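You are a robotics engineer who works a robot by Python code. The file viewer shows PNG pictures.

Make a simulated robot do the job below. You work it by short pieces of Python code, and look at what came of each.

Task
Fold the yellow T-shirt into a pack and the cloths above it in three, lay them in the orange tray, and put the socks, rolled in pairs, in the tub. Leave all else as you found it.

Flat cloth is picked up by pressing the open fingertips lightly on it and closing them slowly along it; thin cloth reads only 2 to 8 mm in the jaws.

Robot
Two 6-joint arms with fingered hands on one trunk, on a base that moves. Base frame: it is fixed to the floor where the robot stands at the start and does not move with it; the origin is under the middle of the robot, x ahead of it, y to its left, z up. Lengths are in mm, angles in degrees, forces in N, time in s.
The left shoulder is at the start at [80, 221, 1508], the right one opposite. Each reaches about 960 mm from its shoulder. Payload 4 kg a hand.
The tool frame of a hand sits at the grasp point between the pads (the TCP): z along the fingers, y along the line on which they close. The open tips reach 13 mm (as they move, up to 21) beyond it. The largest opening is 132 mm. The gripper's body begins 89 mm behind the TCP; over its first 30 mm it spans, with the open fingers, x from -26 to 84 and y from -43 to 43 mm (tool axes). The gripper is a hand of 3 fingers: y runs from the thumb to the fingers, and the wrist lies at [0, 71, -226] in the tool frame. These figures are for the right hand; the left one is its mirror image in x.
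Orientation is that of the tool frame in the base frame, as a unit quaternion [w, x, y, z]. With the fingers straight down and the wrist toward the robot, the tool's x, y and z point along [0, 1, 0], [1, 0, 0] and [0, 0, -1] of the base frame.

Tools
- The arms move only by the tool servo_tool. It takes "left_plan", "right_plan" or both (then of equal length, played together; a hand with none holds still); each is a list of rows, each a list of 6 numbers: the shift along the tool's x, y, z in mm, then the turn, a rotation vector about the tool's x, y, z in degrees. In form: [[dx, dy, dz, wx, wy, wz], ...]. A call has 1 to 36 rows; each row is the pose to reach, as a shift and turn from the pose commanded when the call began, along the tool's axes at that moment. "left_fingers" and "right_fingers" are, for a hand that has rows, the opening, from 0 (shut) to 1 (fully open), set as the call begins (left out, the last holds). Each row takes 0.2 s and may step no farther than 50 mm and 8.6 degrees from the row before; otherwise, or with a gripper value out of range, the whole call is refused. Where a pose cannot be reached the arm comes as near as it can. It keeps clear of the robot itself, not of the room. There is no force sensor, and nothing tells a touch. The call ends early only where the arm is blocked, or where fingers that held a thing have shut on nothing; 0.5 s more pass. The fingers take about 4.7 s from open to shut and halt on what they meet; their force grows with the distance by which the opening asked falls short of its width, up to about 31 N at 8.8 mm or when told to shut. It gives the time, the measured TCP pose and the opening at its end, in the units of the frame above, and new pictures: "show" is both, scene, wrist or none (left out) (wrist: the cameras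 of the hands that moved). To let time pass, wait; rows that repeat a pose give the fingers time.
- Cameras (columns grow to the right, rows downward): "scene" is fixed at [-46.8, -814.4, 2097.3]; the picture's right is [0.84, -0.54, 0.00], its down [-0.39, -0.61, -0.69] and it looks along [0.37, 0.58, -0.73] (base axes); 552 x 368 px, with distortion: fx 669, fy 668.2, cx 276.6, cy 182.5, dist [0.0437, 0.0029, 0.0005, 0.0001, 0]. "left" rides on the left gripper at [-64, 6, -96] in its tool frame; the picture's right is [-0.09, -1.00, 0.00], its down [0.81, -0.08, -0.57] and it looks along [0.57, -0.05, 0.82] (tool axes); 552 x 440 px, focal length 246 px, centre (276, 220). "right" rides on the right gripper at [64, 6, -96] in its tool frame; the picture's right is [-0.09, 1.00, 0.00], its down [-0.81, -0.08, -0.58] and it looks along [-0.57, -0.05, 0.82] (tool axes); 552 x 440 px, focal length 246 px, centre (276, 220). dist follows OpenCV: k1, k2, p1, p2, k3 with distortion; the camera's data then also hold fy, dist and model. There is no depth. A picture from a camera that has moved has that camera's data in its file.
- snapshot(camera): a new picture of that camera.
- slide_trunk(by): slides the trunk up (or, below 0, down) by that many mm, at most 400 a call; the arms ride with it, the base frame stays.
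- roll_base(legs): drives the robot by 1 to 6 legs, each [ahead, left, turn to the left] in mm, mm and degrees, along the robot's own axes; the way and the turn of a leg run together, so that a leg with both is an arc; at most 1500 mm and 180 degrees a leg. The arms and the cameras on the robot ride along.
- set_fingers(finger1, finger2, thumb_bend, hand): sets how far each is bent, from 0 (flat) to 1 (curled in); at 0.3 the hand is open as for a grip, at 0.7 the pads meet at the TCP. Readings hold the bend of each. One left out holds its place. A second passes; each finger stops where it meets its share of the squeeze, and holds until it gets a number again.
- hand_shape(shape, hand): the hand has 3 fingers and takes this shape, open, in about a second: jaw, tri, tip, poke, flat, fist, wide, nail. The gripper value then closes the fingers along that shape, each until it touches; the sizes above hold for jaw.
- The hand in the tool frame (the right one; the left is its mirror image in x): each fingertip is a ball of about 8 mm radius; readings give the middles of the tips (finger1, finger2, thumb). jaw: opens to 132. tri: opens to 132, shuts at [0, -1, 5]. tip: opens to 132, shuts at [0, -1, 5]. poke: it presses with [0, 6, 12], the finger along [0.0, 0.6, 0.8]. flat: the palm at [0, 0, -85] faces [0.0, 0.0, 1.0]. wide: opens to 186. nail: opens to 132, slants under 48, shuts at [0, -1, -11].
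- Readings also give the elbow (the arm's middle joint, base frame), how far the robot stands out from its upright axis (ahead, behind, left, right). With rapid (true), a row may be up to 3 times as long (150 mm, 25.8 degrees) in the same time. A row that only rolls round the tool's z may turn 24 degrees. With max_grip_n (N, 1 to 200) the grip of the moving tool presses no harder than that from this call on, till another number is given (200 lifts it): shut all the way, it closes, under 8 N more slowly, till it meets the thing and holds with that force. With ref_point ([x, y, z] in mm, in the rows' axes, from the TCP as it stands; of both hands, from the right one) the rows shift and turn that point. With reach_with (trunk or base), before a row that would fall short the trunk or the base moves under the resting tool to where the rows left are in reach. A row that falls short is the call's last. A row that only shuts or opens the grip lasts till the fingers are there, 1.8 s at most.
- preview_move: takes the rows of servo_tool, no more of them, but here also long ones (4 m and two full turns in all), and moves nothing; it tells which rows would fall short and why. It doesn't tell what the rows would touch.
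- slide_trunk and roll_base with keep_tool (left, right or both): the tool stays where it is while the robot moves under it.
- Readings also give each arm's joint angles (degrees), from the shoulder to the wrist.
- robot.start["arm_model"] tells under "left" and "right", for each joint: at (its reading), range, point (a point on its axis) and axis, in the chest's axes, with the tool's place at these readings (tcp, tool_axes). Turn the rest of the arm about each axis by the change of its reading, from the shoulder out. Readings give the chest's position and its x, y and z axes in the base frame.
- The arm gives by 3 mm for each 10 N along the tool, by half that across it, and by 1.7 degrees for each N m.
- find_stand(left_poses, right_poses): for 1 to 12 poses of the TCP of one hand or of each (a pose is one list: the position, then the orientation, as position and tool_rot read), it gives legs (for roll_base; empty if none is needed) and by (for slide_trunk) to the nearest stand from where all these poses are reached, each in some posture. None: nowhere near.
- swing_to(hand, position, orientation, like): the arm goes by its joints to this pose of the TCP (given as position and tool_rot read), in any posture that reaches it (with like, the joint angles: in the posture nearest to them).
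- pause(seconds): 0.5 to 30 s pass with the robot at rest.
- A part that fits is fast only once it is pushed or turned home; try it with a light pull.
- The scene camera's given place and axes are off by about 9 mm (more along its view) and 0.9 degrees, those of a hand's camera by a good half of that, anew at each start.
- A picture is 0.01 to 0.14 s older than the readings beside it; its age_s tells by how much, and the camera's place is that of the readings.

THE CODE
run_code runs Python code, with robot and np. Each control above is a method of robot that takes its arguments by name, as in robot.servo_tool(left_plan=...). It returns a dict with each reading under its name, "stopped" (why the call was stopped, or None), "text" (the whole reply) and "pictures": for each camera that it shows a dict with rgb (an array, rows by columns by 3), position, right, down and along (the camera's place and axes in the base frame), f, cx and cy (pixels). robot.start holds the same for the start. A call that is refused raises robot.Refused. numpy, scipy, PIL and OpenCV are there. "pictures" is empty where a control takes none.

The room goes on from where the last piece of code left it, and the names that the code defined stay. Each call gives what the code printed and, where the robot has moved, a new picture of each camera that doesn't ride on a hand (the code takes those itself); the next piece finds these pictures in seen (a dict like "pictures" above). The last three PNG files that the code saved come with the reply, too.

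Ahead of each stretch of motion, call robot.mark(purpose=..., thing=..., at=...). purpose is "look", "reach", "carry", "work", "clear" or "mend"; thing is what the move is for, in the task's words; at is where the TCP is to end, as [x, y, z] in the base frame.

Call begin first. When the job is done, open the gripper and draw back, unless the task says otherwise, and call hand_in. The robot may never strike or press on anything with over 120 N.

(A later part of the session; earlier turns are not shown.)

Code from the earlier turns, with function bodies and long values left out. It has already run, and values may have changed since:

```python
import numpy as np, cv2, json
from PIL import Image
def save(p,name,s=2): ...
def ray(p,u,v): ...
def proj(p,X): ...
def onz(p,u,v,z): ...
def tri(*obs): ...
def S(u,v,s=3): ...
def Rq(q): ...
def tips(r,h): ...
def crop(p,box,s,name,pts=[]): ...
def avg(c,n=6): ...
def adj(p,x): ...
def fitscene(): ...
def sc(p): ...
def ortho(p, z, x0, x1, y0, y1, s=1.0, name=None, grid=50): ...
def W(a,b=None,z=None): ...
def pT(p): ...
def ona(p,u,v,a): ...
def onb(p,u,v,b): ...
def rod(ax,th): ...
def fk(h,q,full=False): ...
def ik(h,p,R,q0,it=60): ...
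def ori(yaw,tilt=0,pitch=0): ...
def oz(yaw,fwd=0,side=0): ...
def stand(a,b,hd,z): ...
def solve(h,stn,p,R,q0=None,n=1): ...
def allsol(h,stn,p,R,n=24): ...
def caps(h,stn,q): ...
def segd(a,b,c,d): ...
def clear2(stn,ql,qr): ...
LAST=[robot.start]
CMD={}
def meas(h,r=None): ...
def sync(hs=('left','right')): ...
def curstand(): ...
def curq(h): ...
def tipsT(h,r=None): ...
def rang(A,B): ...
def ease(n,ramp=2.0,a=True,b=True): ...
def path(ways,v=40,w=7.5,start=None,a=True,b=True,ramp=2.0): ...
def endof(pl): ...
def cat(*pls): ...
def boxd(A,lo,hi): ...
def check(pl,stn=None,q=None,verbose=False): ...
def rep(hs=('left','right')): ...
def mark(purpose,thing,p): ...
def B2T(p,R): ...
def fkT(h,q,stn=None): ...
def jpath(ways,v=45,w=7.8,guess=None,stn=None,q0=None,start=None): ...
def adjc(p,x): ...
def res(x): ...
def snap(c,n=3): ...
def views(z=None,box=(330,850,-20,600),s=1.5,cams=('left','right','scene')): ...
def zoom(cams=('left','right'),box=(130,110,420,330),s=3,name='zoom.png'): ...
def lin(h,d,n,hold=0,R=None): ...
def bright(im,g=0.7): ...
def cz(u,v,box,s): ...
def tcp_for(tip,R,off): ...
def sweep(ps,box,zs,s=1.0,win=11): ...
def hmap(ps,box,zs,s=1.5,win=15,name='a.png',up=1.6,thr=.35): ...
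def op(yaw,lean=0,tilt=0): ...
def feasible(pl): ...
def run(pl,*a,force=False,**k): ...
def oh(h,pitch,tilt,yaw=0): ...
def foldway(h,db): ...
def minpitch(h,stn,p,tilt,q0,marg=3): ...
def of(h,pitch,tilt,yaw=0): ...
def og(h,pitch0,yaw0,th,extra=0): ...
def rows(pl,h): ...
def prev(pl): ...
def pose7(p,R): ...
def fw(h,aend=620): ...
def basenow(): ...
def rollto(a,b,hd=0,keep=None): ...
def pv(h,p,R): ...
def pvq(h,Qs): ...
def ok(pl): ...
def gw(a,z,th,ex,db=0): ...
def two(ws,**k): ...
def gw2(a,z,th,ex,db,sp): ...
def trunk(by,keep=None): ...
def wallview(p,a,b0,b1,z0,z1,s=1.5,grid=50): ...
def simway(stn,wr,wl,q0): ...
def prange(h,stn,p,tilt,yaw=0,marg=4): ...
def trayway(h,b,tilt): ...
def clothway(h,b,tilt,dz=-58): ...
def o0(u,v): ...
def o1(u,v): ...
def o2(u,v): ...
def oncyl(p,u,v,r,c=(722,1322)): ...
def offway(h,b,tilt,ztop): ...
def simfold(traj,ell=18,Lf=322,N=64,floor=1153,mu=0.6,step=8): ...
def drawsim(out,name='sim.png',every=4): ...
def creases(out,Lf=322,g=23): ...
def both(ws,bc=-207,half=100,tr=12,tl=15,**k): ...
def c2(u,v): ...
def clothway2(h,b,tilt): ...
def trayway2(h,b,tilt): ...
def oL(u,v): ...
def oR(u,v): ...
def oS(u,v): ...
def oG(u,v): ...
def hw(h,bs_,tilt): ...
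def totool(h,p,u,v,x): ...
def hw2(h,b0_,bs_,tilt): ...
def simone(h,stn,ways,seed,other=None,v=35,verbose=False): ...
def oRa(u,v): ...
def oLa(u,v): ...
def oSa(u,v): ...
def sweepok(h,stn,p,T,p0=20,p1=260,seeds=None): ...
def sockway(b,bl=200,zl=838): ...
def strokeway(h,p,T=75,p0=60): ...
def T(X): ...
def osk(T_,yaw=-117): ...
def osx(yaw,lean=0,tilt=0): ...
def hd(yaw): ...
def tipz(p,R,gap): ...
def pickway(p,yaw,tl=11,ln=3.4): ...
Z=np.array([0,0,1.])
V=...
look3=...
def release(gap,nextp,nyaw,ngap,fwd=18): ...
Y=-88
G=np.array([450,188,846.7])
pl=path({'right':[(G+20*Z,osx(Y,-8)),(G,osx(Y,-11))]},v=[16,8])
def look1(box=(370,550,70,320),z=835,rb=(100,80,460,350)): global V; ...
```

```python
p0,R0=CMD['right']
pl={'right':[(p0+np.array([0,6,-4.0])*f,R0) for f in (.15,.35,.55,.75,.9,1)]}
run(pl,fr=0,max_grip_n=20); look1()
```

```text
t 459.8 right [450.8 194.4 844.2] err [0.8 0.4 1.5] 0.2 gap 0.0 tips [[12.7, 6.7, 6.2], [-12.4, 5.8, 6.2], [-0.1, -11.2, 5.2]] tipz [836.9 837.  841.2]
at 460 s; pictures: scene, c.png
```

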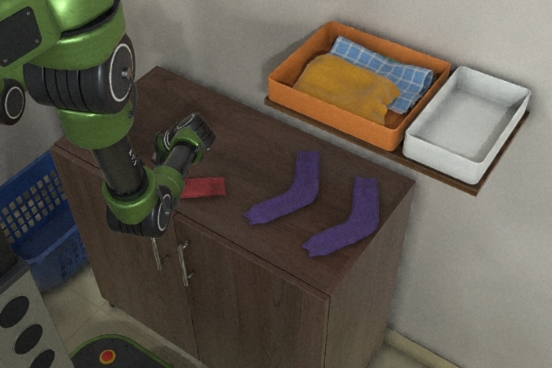

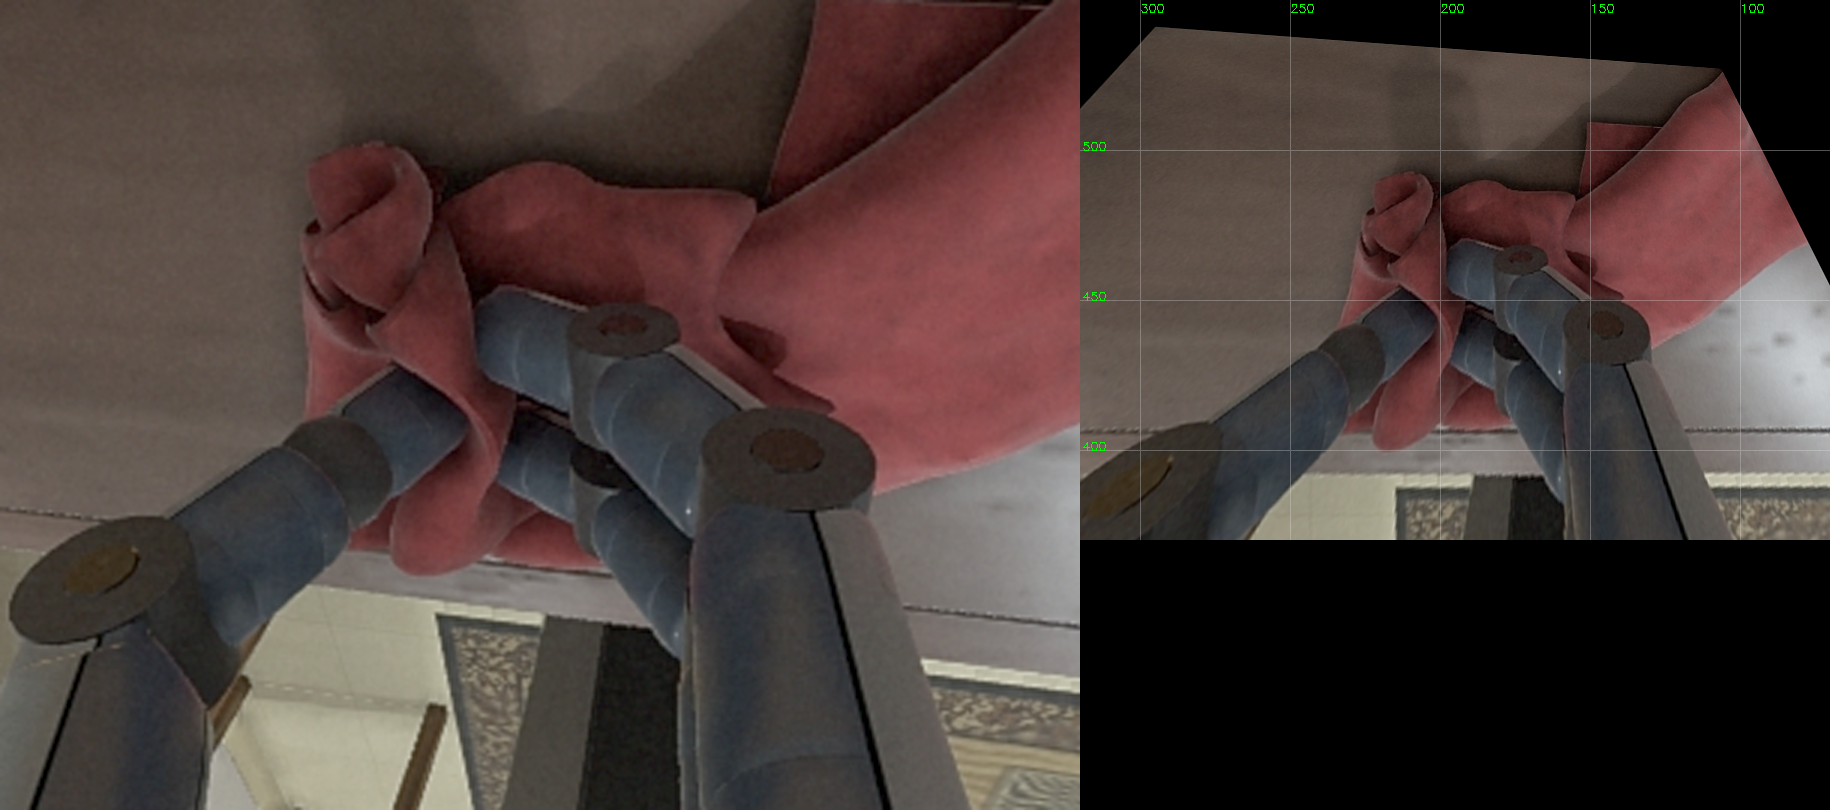

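```python
pl=path({'right':[([451,198,865],osx(Y,-16)),([453,208,894],osx(Y,-34))]},v=[12,14],w=7); check(pl)
if ok(pl):
    mark('mend','red socks',pl['right'][-1][0])
    run(pl); look3((370,550,70,320))
```

```text
rows 6 {'right': [0.0, 0.0, 40.2, 7.6]} arms 269 {'shelf': (78, 'r', 3, 5), 'trayfront': (98, 'r', 3, 5), 'wall': (285, 'r', 6, 5), 'top': (95, 'r', 4, 0), 'rail': (289, 'r', 3, 3), 'trayleft': (102, 'r', 3, 5), 'trayright': (359, 'r', 3, 5)}
   q {'right': [-14.0, 3.0, 74.0, 77.0, -75.0, 80.0]}
t 463.6 right [454.3 208.  894.6] err [ 1.3 -0.   0.6] 0.1 gap 0.0 tips [[11.7, 6.4, 6.3], [-12.4, 5.8, 6.2], [0.0, -9.3, 4.5]] tipz [885.8 886.2 896.1]
at 464 s; pictures: scene, c.png, top.png
```

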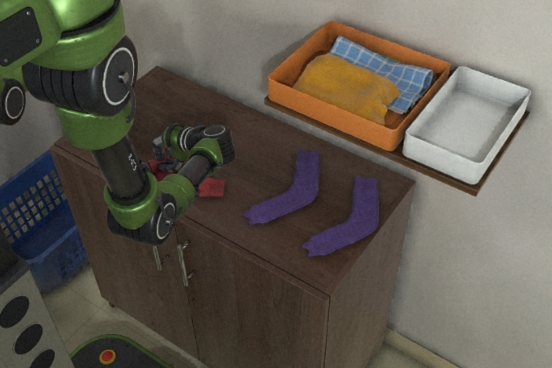

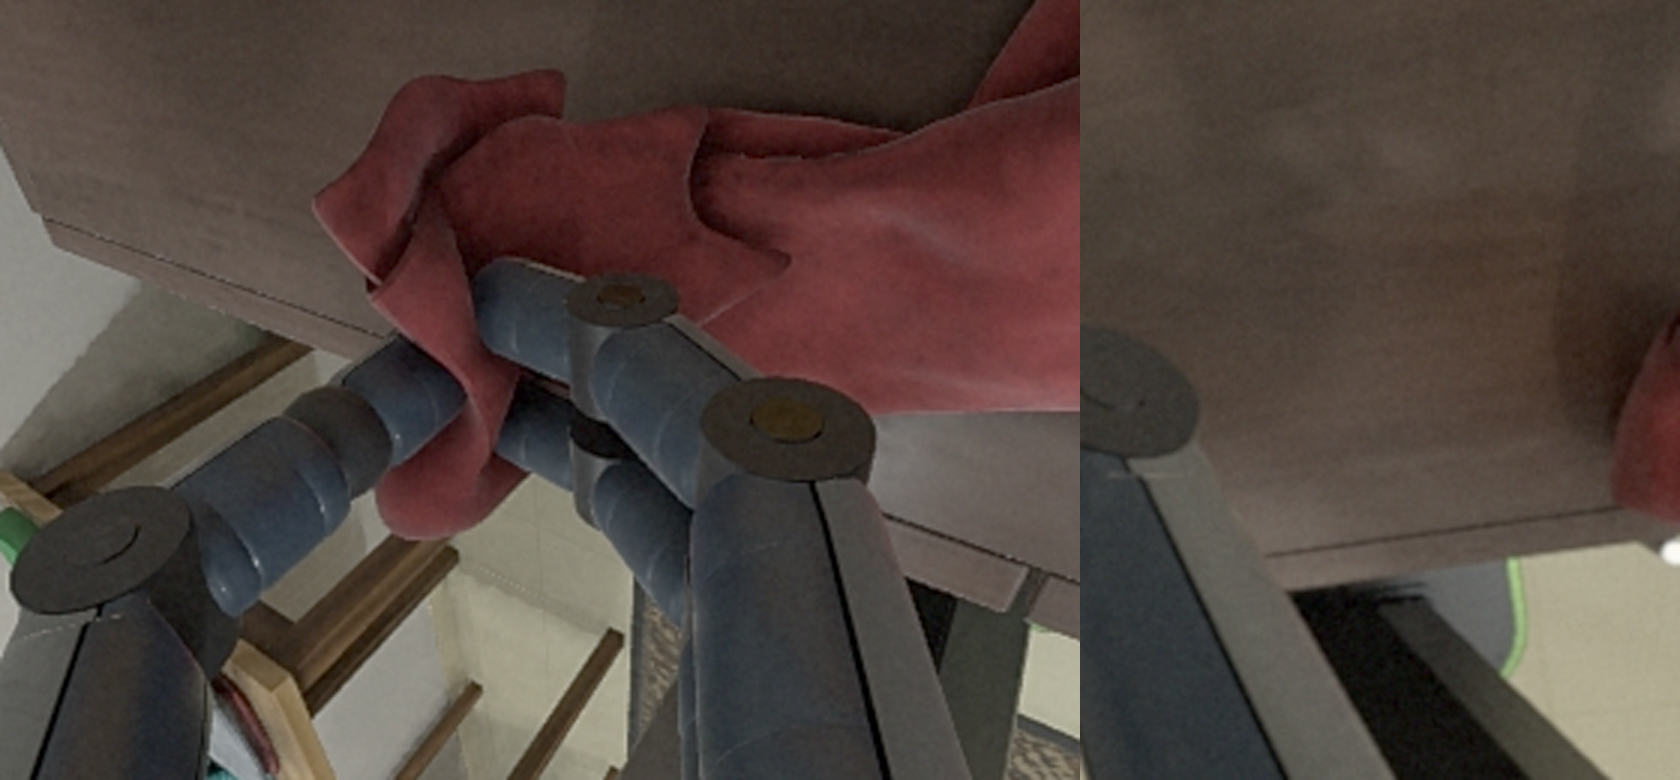

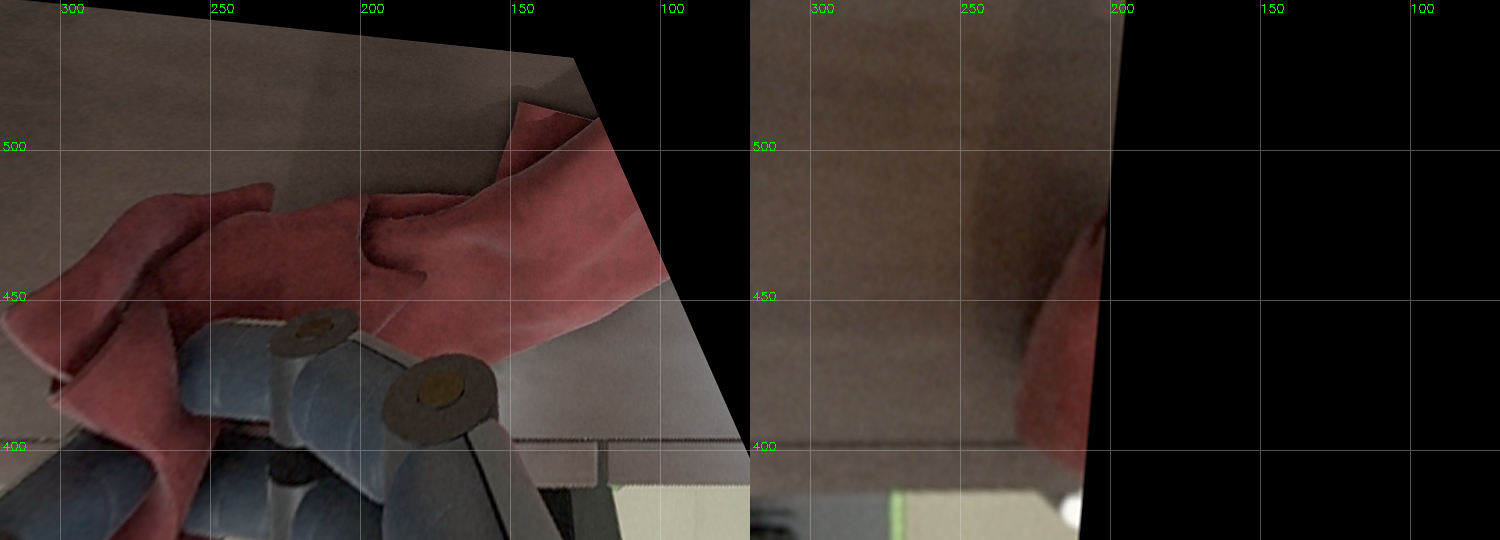

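```python
pl=path({'right':[([455,205,926],osx(Y,-58))]},v=12,w=7); check(pl)
if ok(pl):
    run(pl); look3((370,550,70,320))
```

```text
rows 5 {'right': [0.0, 0.0, 26.4, 6.4]} arms 269 {'shelf': (73, 'r', 3, 1), 'trayfront': (95, 'r', 3, 1), 'wall': (282, 'r', 6, 4), 'top': (95, 'r', 3, 4), 'rail': (299, 'r', 3, 0), 'trayleft': (99, 'r', 3, 1), 'trayright': (321, 'r', 3, 4)}
   q {'right': [-7.0, 7.0, 59.0, 99.0, -89.0, 65.0]}
t 465.1 right [456.3 204.8 926.7] err [ 1.3 -0.2  0.7] 0.5 gap 0.0 tips [[11.7, 6.4, 6.3], [-12.4, 5.8, 6.2], [0.0, -9.3, 4.5]] tipz [918.  918.5 932.2]
at 465 s; pictures: scene, c.png, top.png
```

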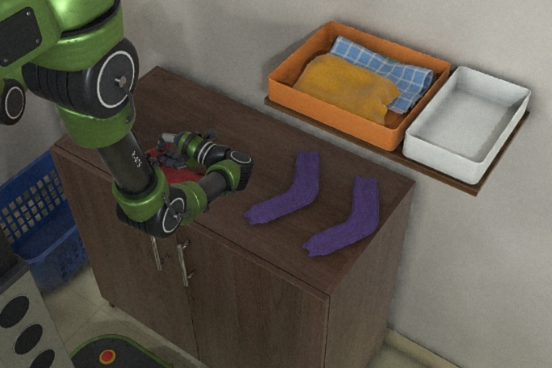

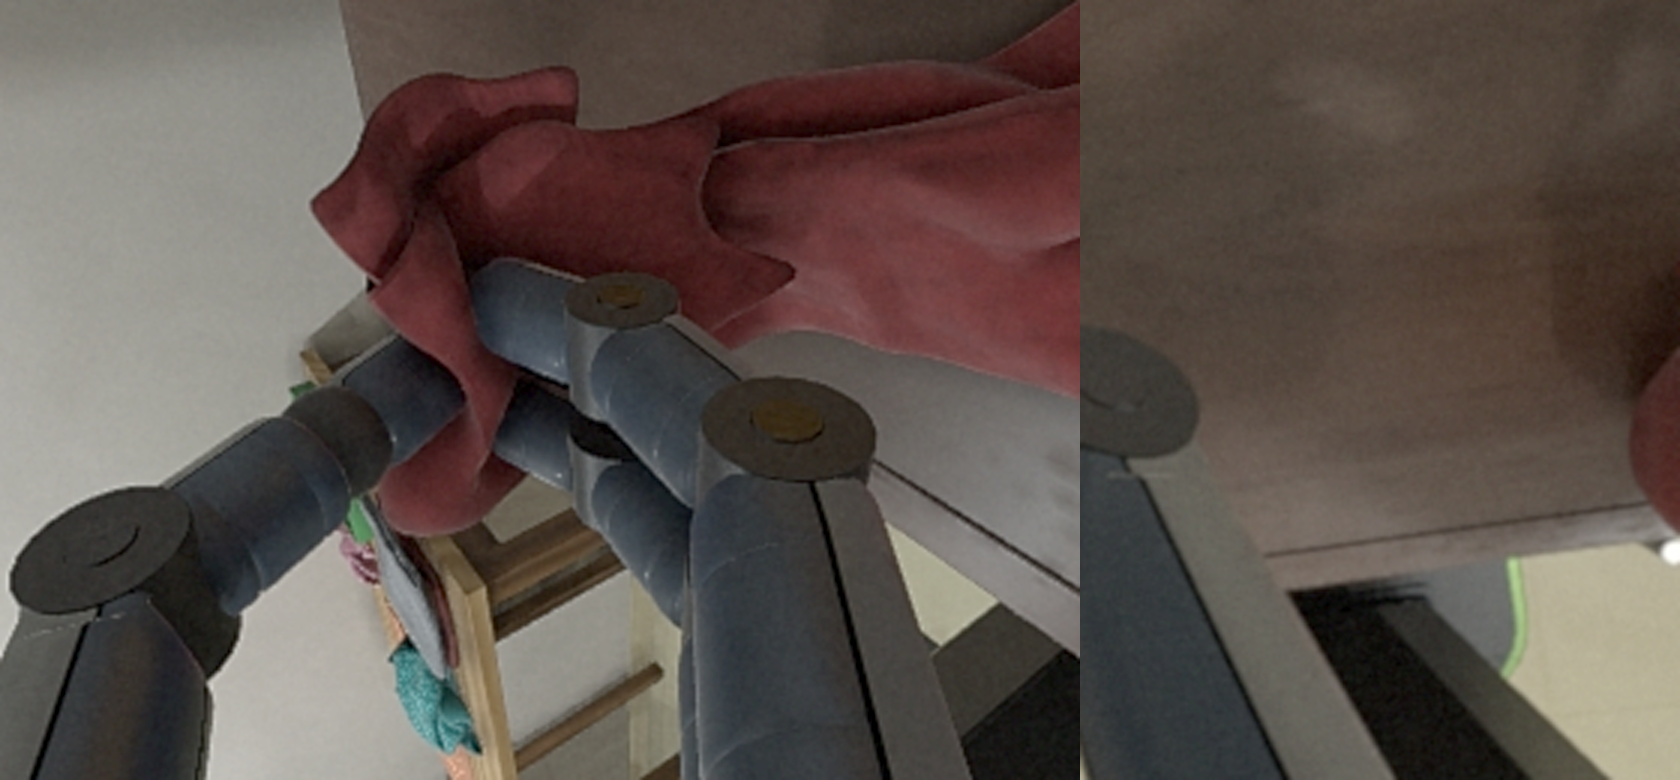

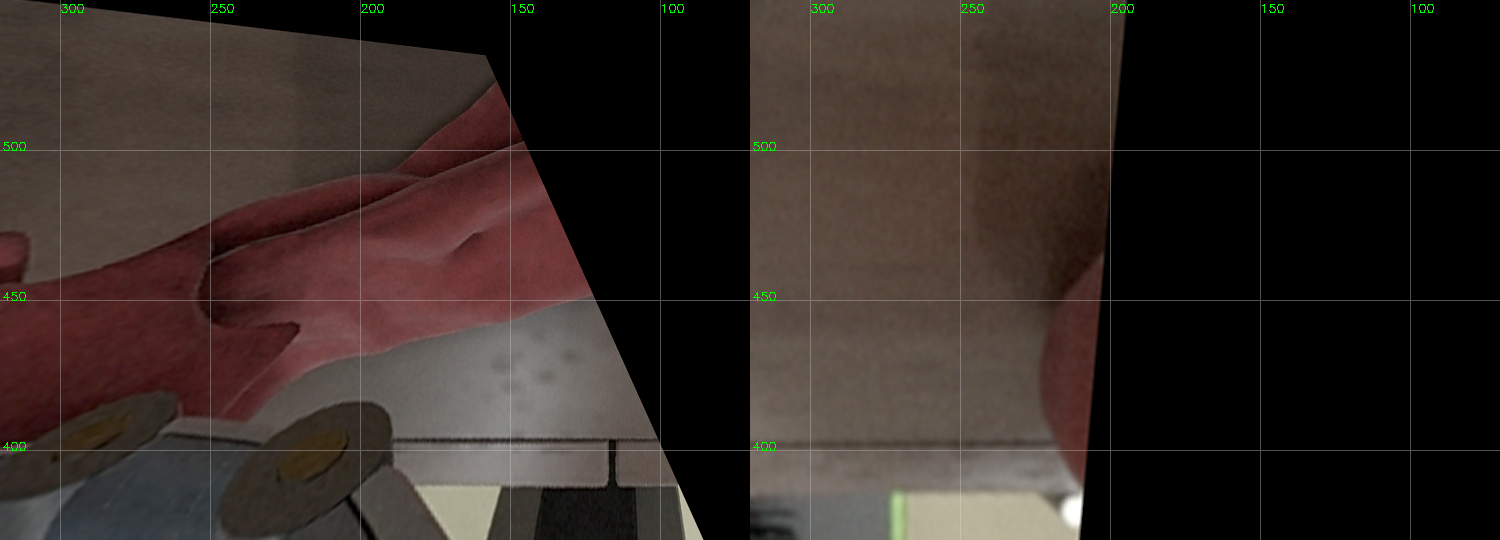

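```python
pl=path({'right':[([455,201,896],osx(Y,-62)),([457,186,872],osx(-84,-60)),([460,166,859],osx(-80,-52)),([461,162,853],osx(-79,-47))]},v=[12,12,10,7],w=6); check(pl)
if ok(pl):
    mark('work','red socks',pl['right'][-1][0])
    run(pl); look1((370,550,50,300))
```

```text
rows 10 {'right': [1008.7, 65.5, 0.0, 206.8]} arms 271 {'shelf': (93, 'r', 2, 7), 'trayfront': (111, 'r', 2, 7), 'wall': (86, 'r', 3, 8), 'top': (40, 'r', 3, 4), 'rail': (318, 'r', 1, 7), 'trayleft': (116, 'r', 2, 7), 'trayright': (291, 'r', 1, 7)}
   q {'right': [-3.0, 124.0, 2.0, 85.0, -111.0, -172.0]}
Traceback (most recent call last):
  File "code227", line 4, in <module>
    run(pl); look1((370,550,50,300))
    ~~~^^^^
  File "code44", line 15, in run
    if bad and not force: raise RuntimeError('unreachable %s'%bad)
                          ^^^^^^^^^^^^^^^^^^^^^^^^^^^^^^^^^^^^^^^^
RuntimeError: unreachable [('right', 7, 13, 2)]
at 465 s; pictures: scene
```

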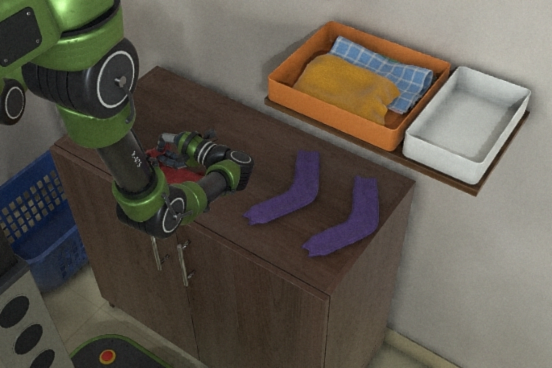

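```python
ws=[([455,201,896],osx(Y,-60)),([457,186,872],osx(-85,-57)),([460,166,859],osx(-82,-51)),([461,162,853],osx(-81,-47))]
pl=path({'right':ws},v=[12,12,10,7],w=6)
for zt in (1480,1460):
    stn=stand(10.5,155,0,zt); q0=solve('right',stn,*CMD['right'],curq('right'))[0]
    check(pl,stn,{'right':q0,'left':curq('left')})
    for p_,y_,l_ in (([495,105,855],-62,-44),([465,185,843],-70,22),([520,75,858],-60,-35)):
        q,e,ea=solve('right',stn,p_,osx(y_,l_),q0); print('   ',p_,q.round(),round(e))
```

```text
rows 10 {'right': [0.0, 0.0, 19.1, 3.8]} arms 260 {'shelf': (97, 'r', 3, 0), 'trayfront': (122, 'r', 3, 0), 'wall': (268, 'r', 6, 9), 'top': (45, 'r', 3, 5), 'rail': (341, 'r', 3, 0), 'trayleft': (125, 'r', 3, 0), 'trayright': (311, 'r', 3, 8)}
   q {'right': [-2.0, 10.0, 58.0, 85.0, -95.0, 68.0]}
    [495, 105, 855] [   1.   36.   18.   67. -110.   49.] 0
    [465, 185, 843] [-36.  12.  77.  17. -84. 105.] 0
    [520, 75, 858] [   2.   33.   30.   61. -110.   54.] 0
rows 10 {'right': [0.0, 0.0, 19.1, 3.4]} arms 256 {'shelf': (98, 'r', 3, 0), 'trayfront': (122, 'r', 3, 0), 'wall': (268, 'r', 6, 9), 'top': (44, 'r', 3, 5), 'rail': (342, 'r', 3, 0), 'trayleft': (125, 'r', 3, 0), 'trayright': (311, 'r', 3, 9)}
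   q {'right': [-2.0, 8.0, 64.0, 85.0, -95.0, 72.0]}
    [495, 105, 855] [   1.   29.   36.   71. -113.   59.] 0
    [465, 185, 843] [-36.  12.  80.  17. -88. 106.] 0
    [520, 75, 858] [   2.   29.   41.   63. -114.   60.] 0
at 465 s; pictures: none, as the robot has not moved
```

```python
mark('work','red socks',ws[-1][0])
trunk(1480-LAST[0]['chest position'][2],'right')
pl=path({'right':ws},v=[12,12,10,7],w=6); check(pl)
if ok(pl):
    run(pl); look1((370,550,50,300))
```

```text
chest 1481.4 None
rows 10 {'right': [0.0, 0.0, 19.7, 3.8]} arms 256 {'shelf': (97, 'r', 3, 0), 'trayfront': (122, 'r', 3, 0), 'wall': (268, 'r', 6, 9), 'top': (45, 'r', 3, 5), 'rail': (341, 'r', 3, 0), 'trayleft': (124, 'r', 3, 0), 'trayright': (311, 'r', 3, 8)}
   q {'right': [-3.0, 10.0, 58.0, 85.0, -94.0, 68.0]}
t 469.4 right [461.2 162.2 852.8] err [ 0.2  0.2 -0.2] 0.5 gap 0.0 tips [[11.7, 6.4, 6.3], [-12.4, 5.8, 6.2], [0.0, -9.3, 4.5]] tipz [843.8 844.4 856.6]
at 470 s; pictures: scene, c.png
```

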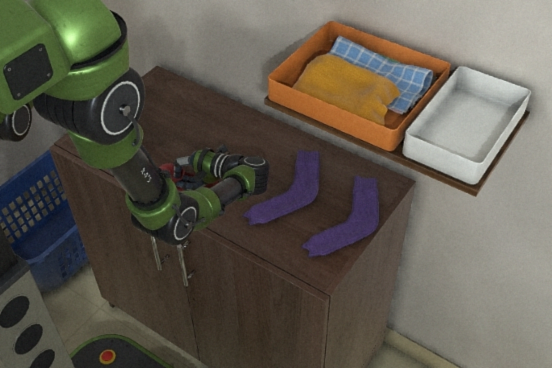

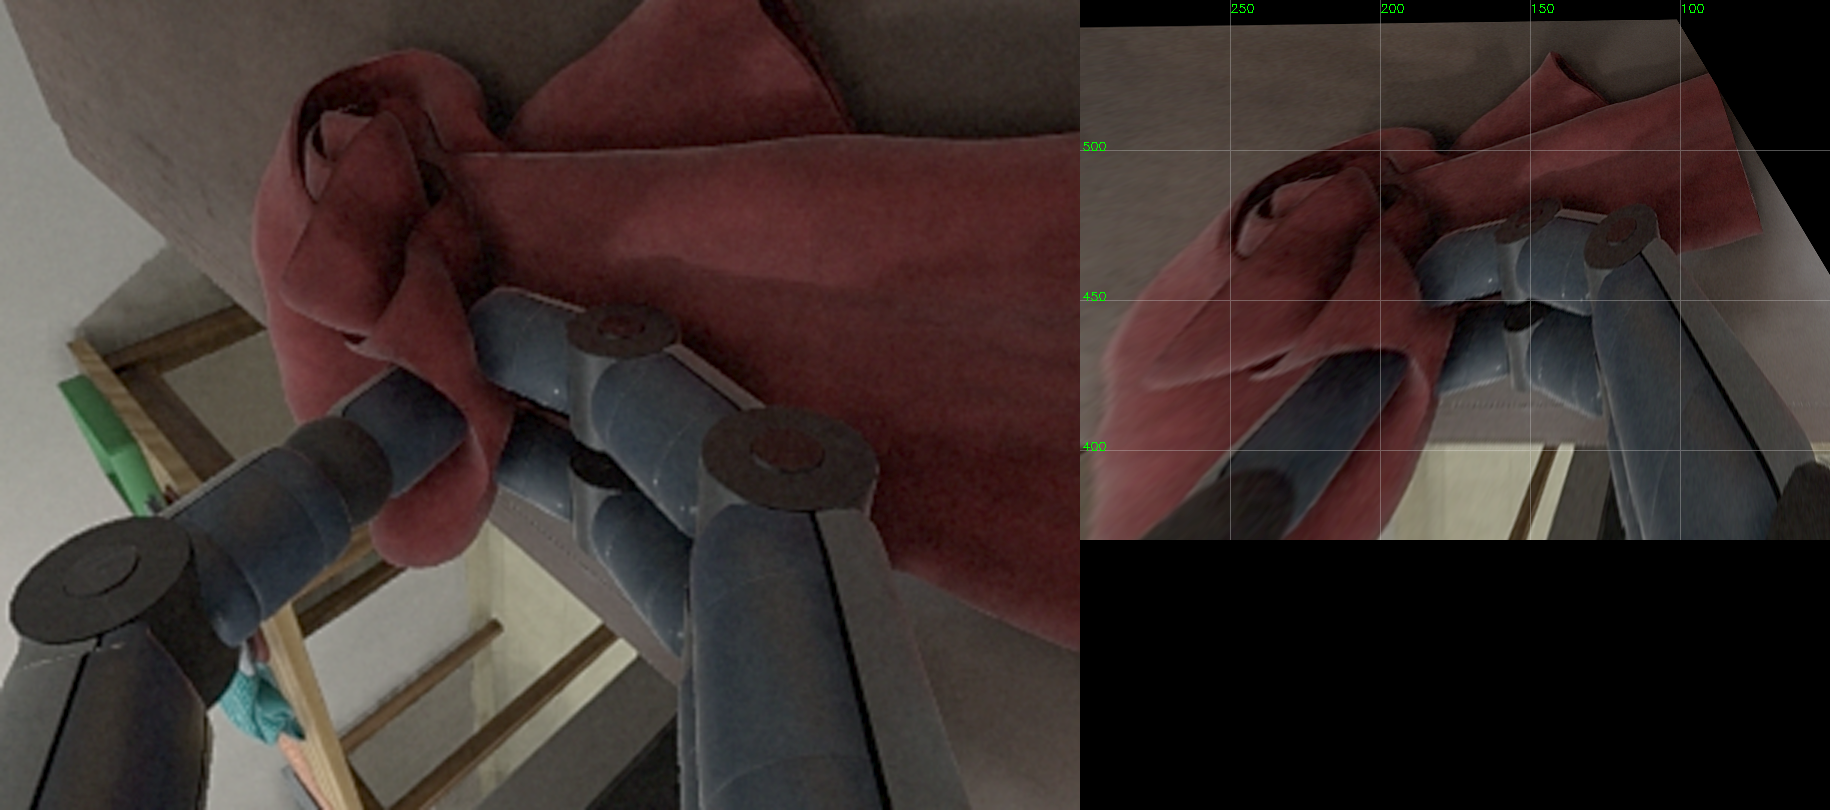

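```python
release(17,[462,195,898],-75,48)
look1((380,580,50,280))
```

```text
rows 10 {'right': [0.0, 0.0, 19.3, 8.1]} arms 189 {'shelf': (30, 'r', 3, 3), 'trayfront': (52, 'r', 3, 3), 'wall': (265, 'r', 6, 0), 'top': (78, 'r', 4, 0), 'rail': (243, 'r', 3, 6), 'trayleft': (56, 'r', 3, 3), 'trayright': (289, 'r', 3, 1)}
   q {'right': [-34.0, 11.0, 87.0, 25.0, -90.0, 111.0]}
t 475.3 right [461.5 196.3 897.9] err [-0.5  1.3 -0.1] 0.2 gap 47.0 tips [[12.7, 31.2, 4.9], [-12.0, 32.2, 4.6], [0.1, -33.0, 3.9]] tipz [900.6 901.1 886.3]
at 475 s; pictures: scene, c.png
```

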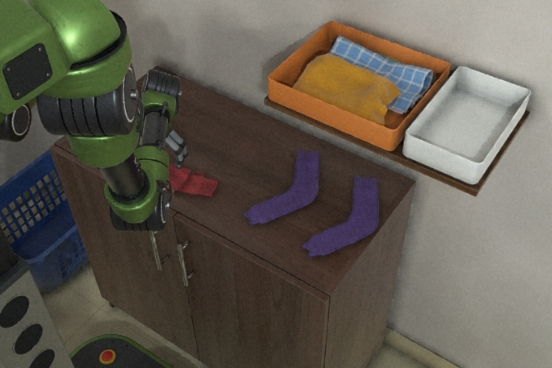

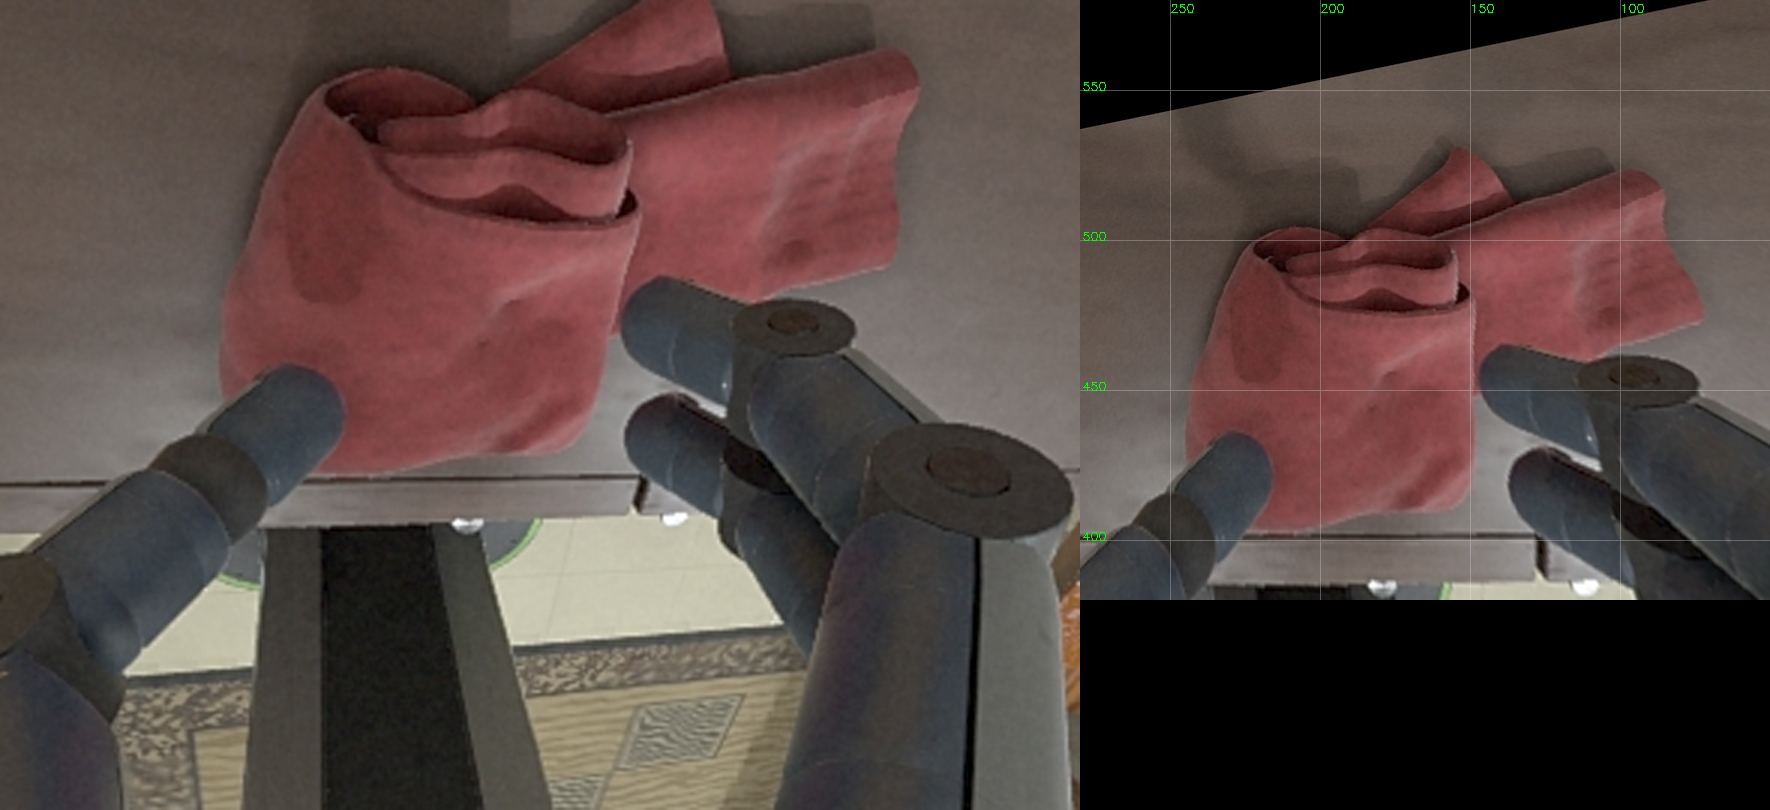

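```python
Y=-88; G=np.array([455,156,848]); print(tipz(G,osx(Y,-30),22).round(1))
mark('reach','red socks',G)
pl=path({'right':[(G+[0,-4,20],osx(Y,-24)),(G,osx(Y,-30))]},v=[16,8],w=7.8); check(pl)
if ok(pl):
    run(pl,fr=23/132); look1((380,580,50,280))
```

```text
[[467.5 142.5 834.2]
 [443.5 141.6 834.2]
 [454.3 174.9 854.3]]
rows 11 {'right': [0.0, 0.0, 26.5, 7.5]} arms 204 {'shelf': (67, 'r', 3, 6), 'trayfront': (87, 'r', 3, 6), 'wall': (282, 'r', 6, 2), 'top': (83, 'r', 4, 10), 'rail': (247, 'r', 3, 0), 'trayleft': (91, 'r', 3, 6), 'trayright': (328, 'r', 3, 8)}
   q {'right': [-8.0, 1.0, 78.0, 71.0, -81.0, 82.0]}
t 477.9 right [454.2 155.5 847.6] err [-0.8 -0.5 -0.4] 0.4 gap 22.4 tips [[12.8, 18.3, 4.8], [-12.0, 18.5, 5.8], [0.0, -20.0, 3.2]] tipz [834.3 833.4 854.8]
at 478 s; pictures: scene, c.png
```

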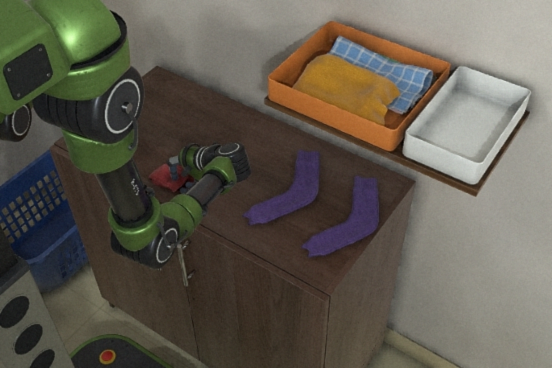

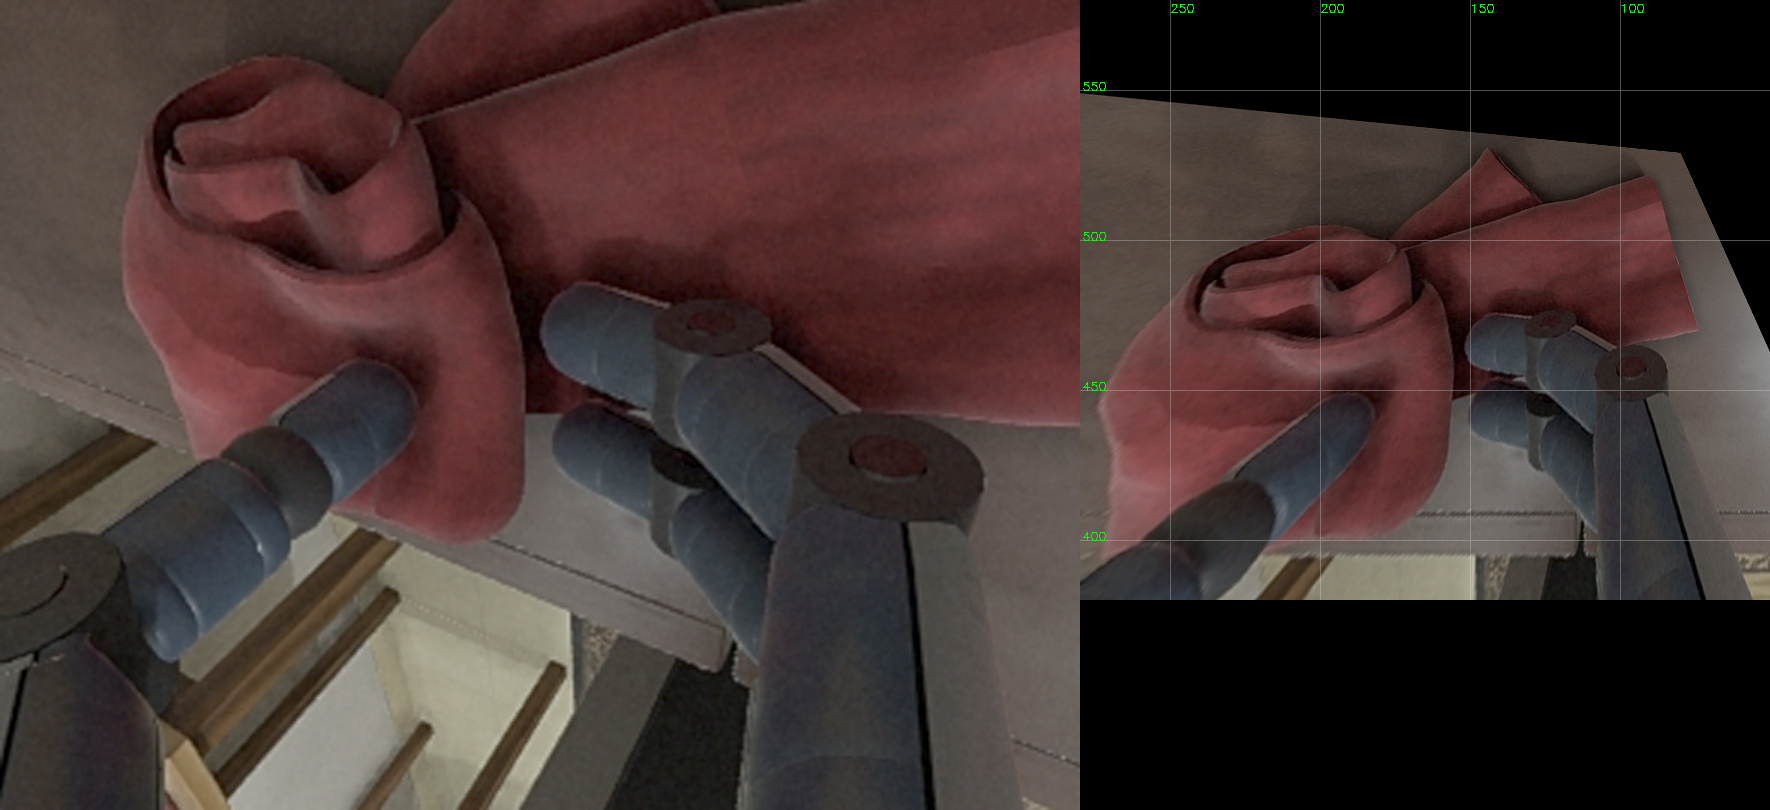

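```python
p0,R0=CMD['right']
pl={'right':[(p0+np.array([1,7,-1.0])*f,R0) for f in (.3,.65,.9,1)]}
run(pl,fr=0,max_grip_n=20)
mark('work','red socks',[455,240,903])
pl=path({'right':[([455,168,868],osx(Y,-38)),([455,200,905],osx(Y,-50)),([455,238,906],osx(Y,-58))]},v=[12,15,15],w=7); check(pl)
if ok(pl):
    run(pl); look3((370,550,70,320))
```

```text
t 479.4 right [455.6 162.1 846.1] err [-0.4 -0.9 -0.9] 0.4 gap 0.0 tips [[11.9, 5.2, 5.6], [-12.1, 5.5, 6.4], [0.0, -10.2, 6.2]] tipz [838.6 837.9 845.8]
rows 9 {'right': [0.0, 0.0, 30.7, 4.0]} arms 231 {'shelf': (79, 'r', 3, 3), 'trayfront': (102, 'r', 3, 3), 'wall': (282, 'r', 6, 8), 'top': (74, 'r', 3, 8), 'rail': (321, 'r', 3, 0), 'trayleft': (106, 'r', 3, 3), 'trayright': (317, 'r', 3, 3)}
   q {'right': [-12.0, 5.0, 66.0, 101.0, -83.0, 70.0]}
t 482.1 right [454.3 237.5 904.6] err [-0.7 -0.5 -1.4] 0.5 gap 0.0 tips [[12.3, 3.7, 4.9], [-12.0, 4.0, 5.4], [0.5, -8.3, 4.8]] tipz [898.8 898.4 909.1]
at 482 s; pictures: scene, c.png, top.png
```

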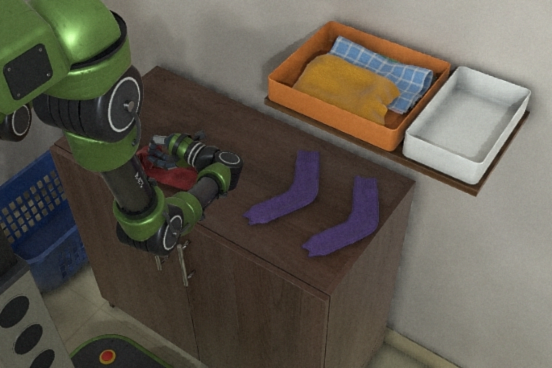

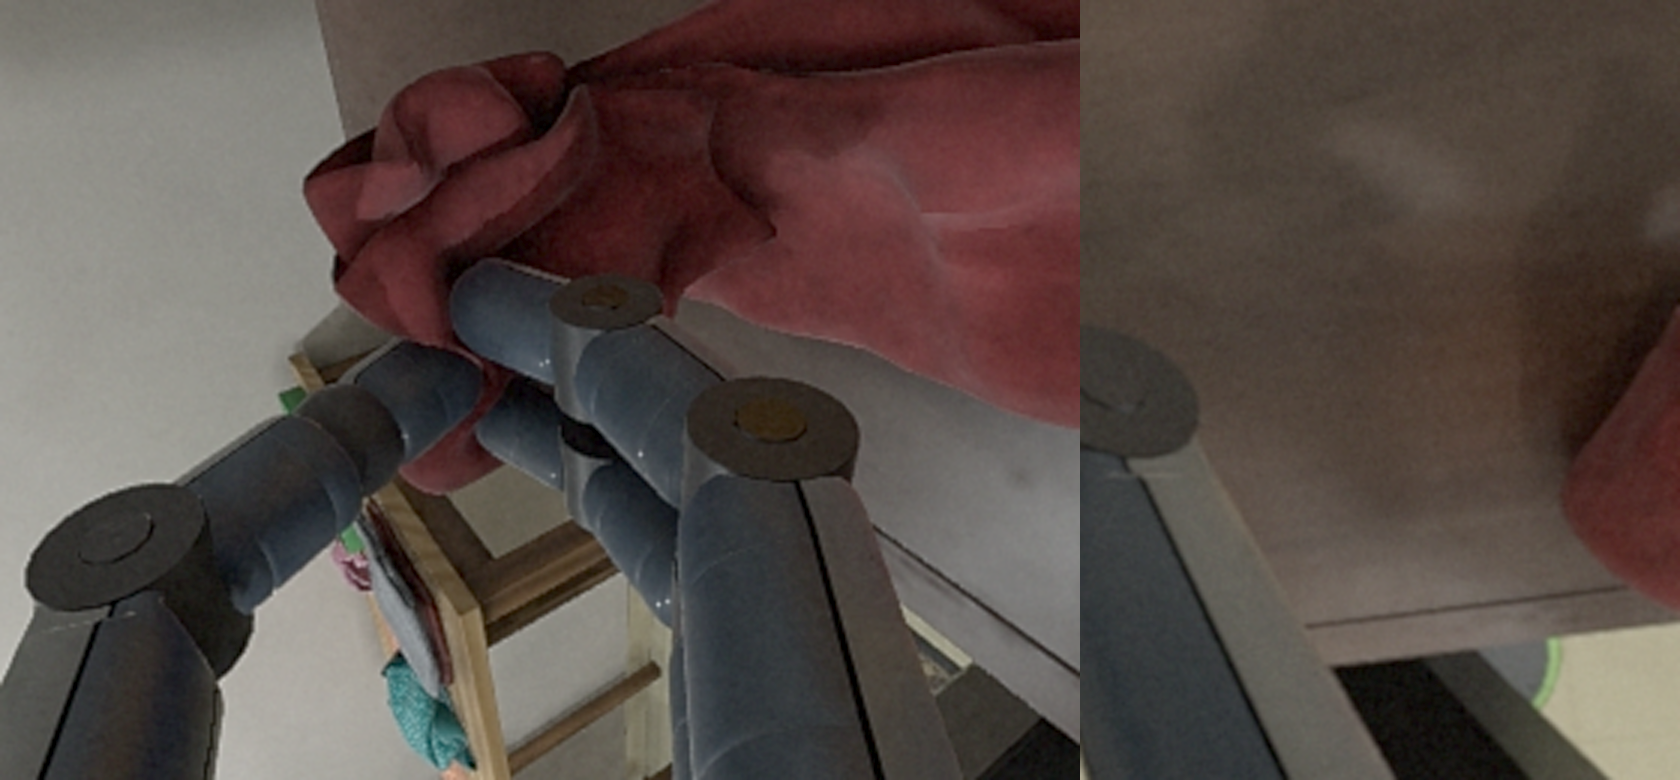

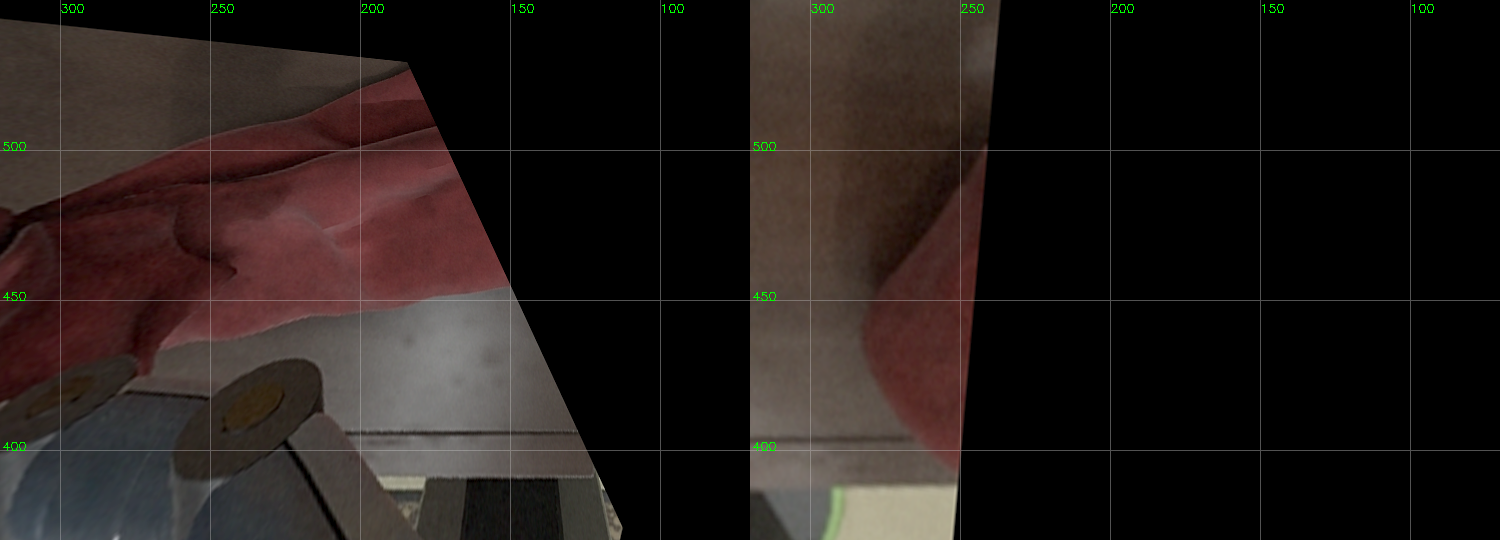

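```python
pl=path({'right':[([455,233,890],osx(Y,-60)),([456,219,871],osx(-86,-56)),([458,206,857],osx(-83,-47))]},v=[10,10,8],w=6); check(pl)
if ok(pl):
    mark('work','red socks',pl['right'][-1][0])
    run(pl); look3((370,550,70,320))
```

```text
rows 8 {'right': [0.0, 0.0, 27.4, 3.8]} arms 233 {'shelf': (109, 'r', 3, 7), 'trayfront': (136, 'r', 3, 7), 'wall': (273, 'r', 6, 7), 'top': (47, 'r', 3, 3), 'rail': (342, 'r', 3, 7), 'trayleft': (138, 'r', 3, 7), 'trayright': (348, 'r', 3, 7)}
   q {'right': [-9.0, 9.0, 60.0, 88.0, -87.0, 69.0]}
t 484.5 right [457.5 205.4 855.9] err [-0.5 -0.6 -1.1] 0.5 gap 0.0 tips [[12.3, 3.7, 4.9], [-12.0, 4.0, 5.4], [0.5, -8.3, 4.8]] tipz [849.8 849.3 858.7]
at 485 s; pictures: scene, c.png, top.png
```

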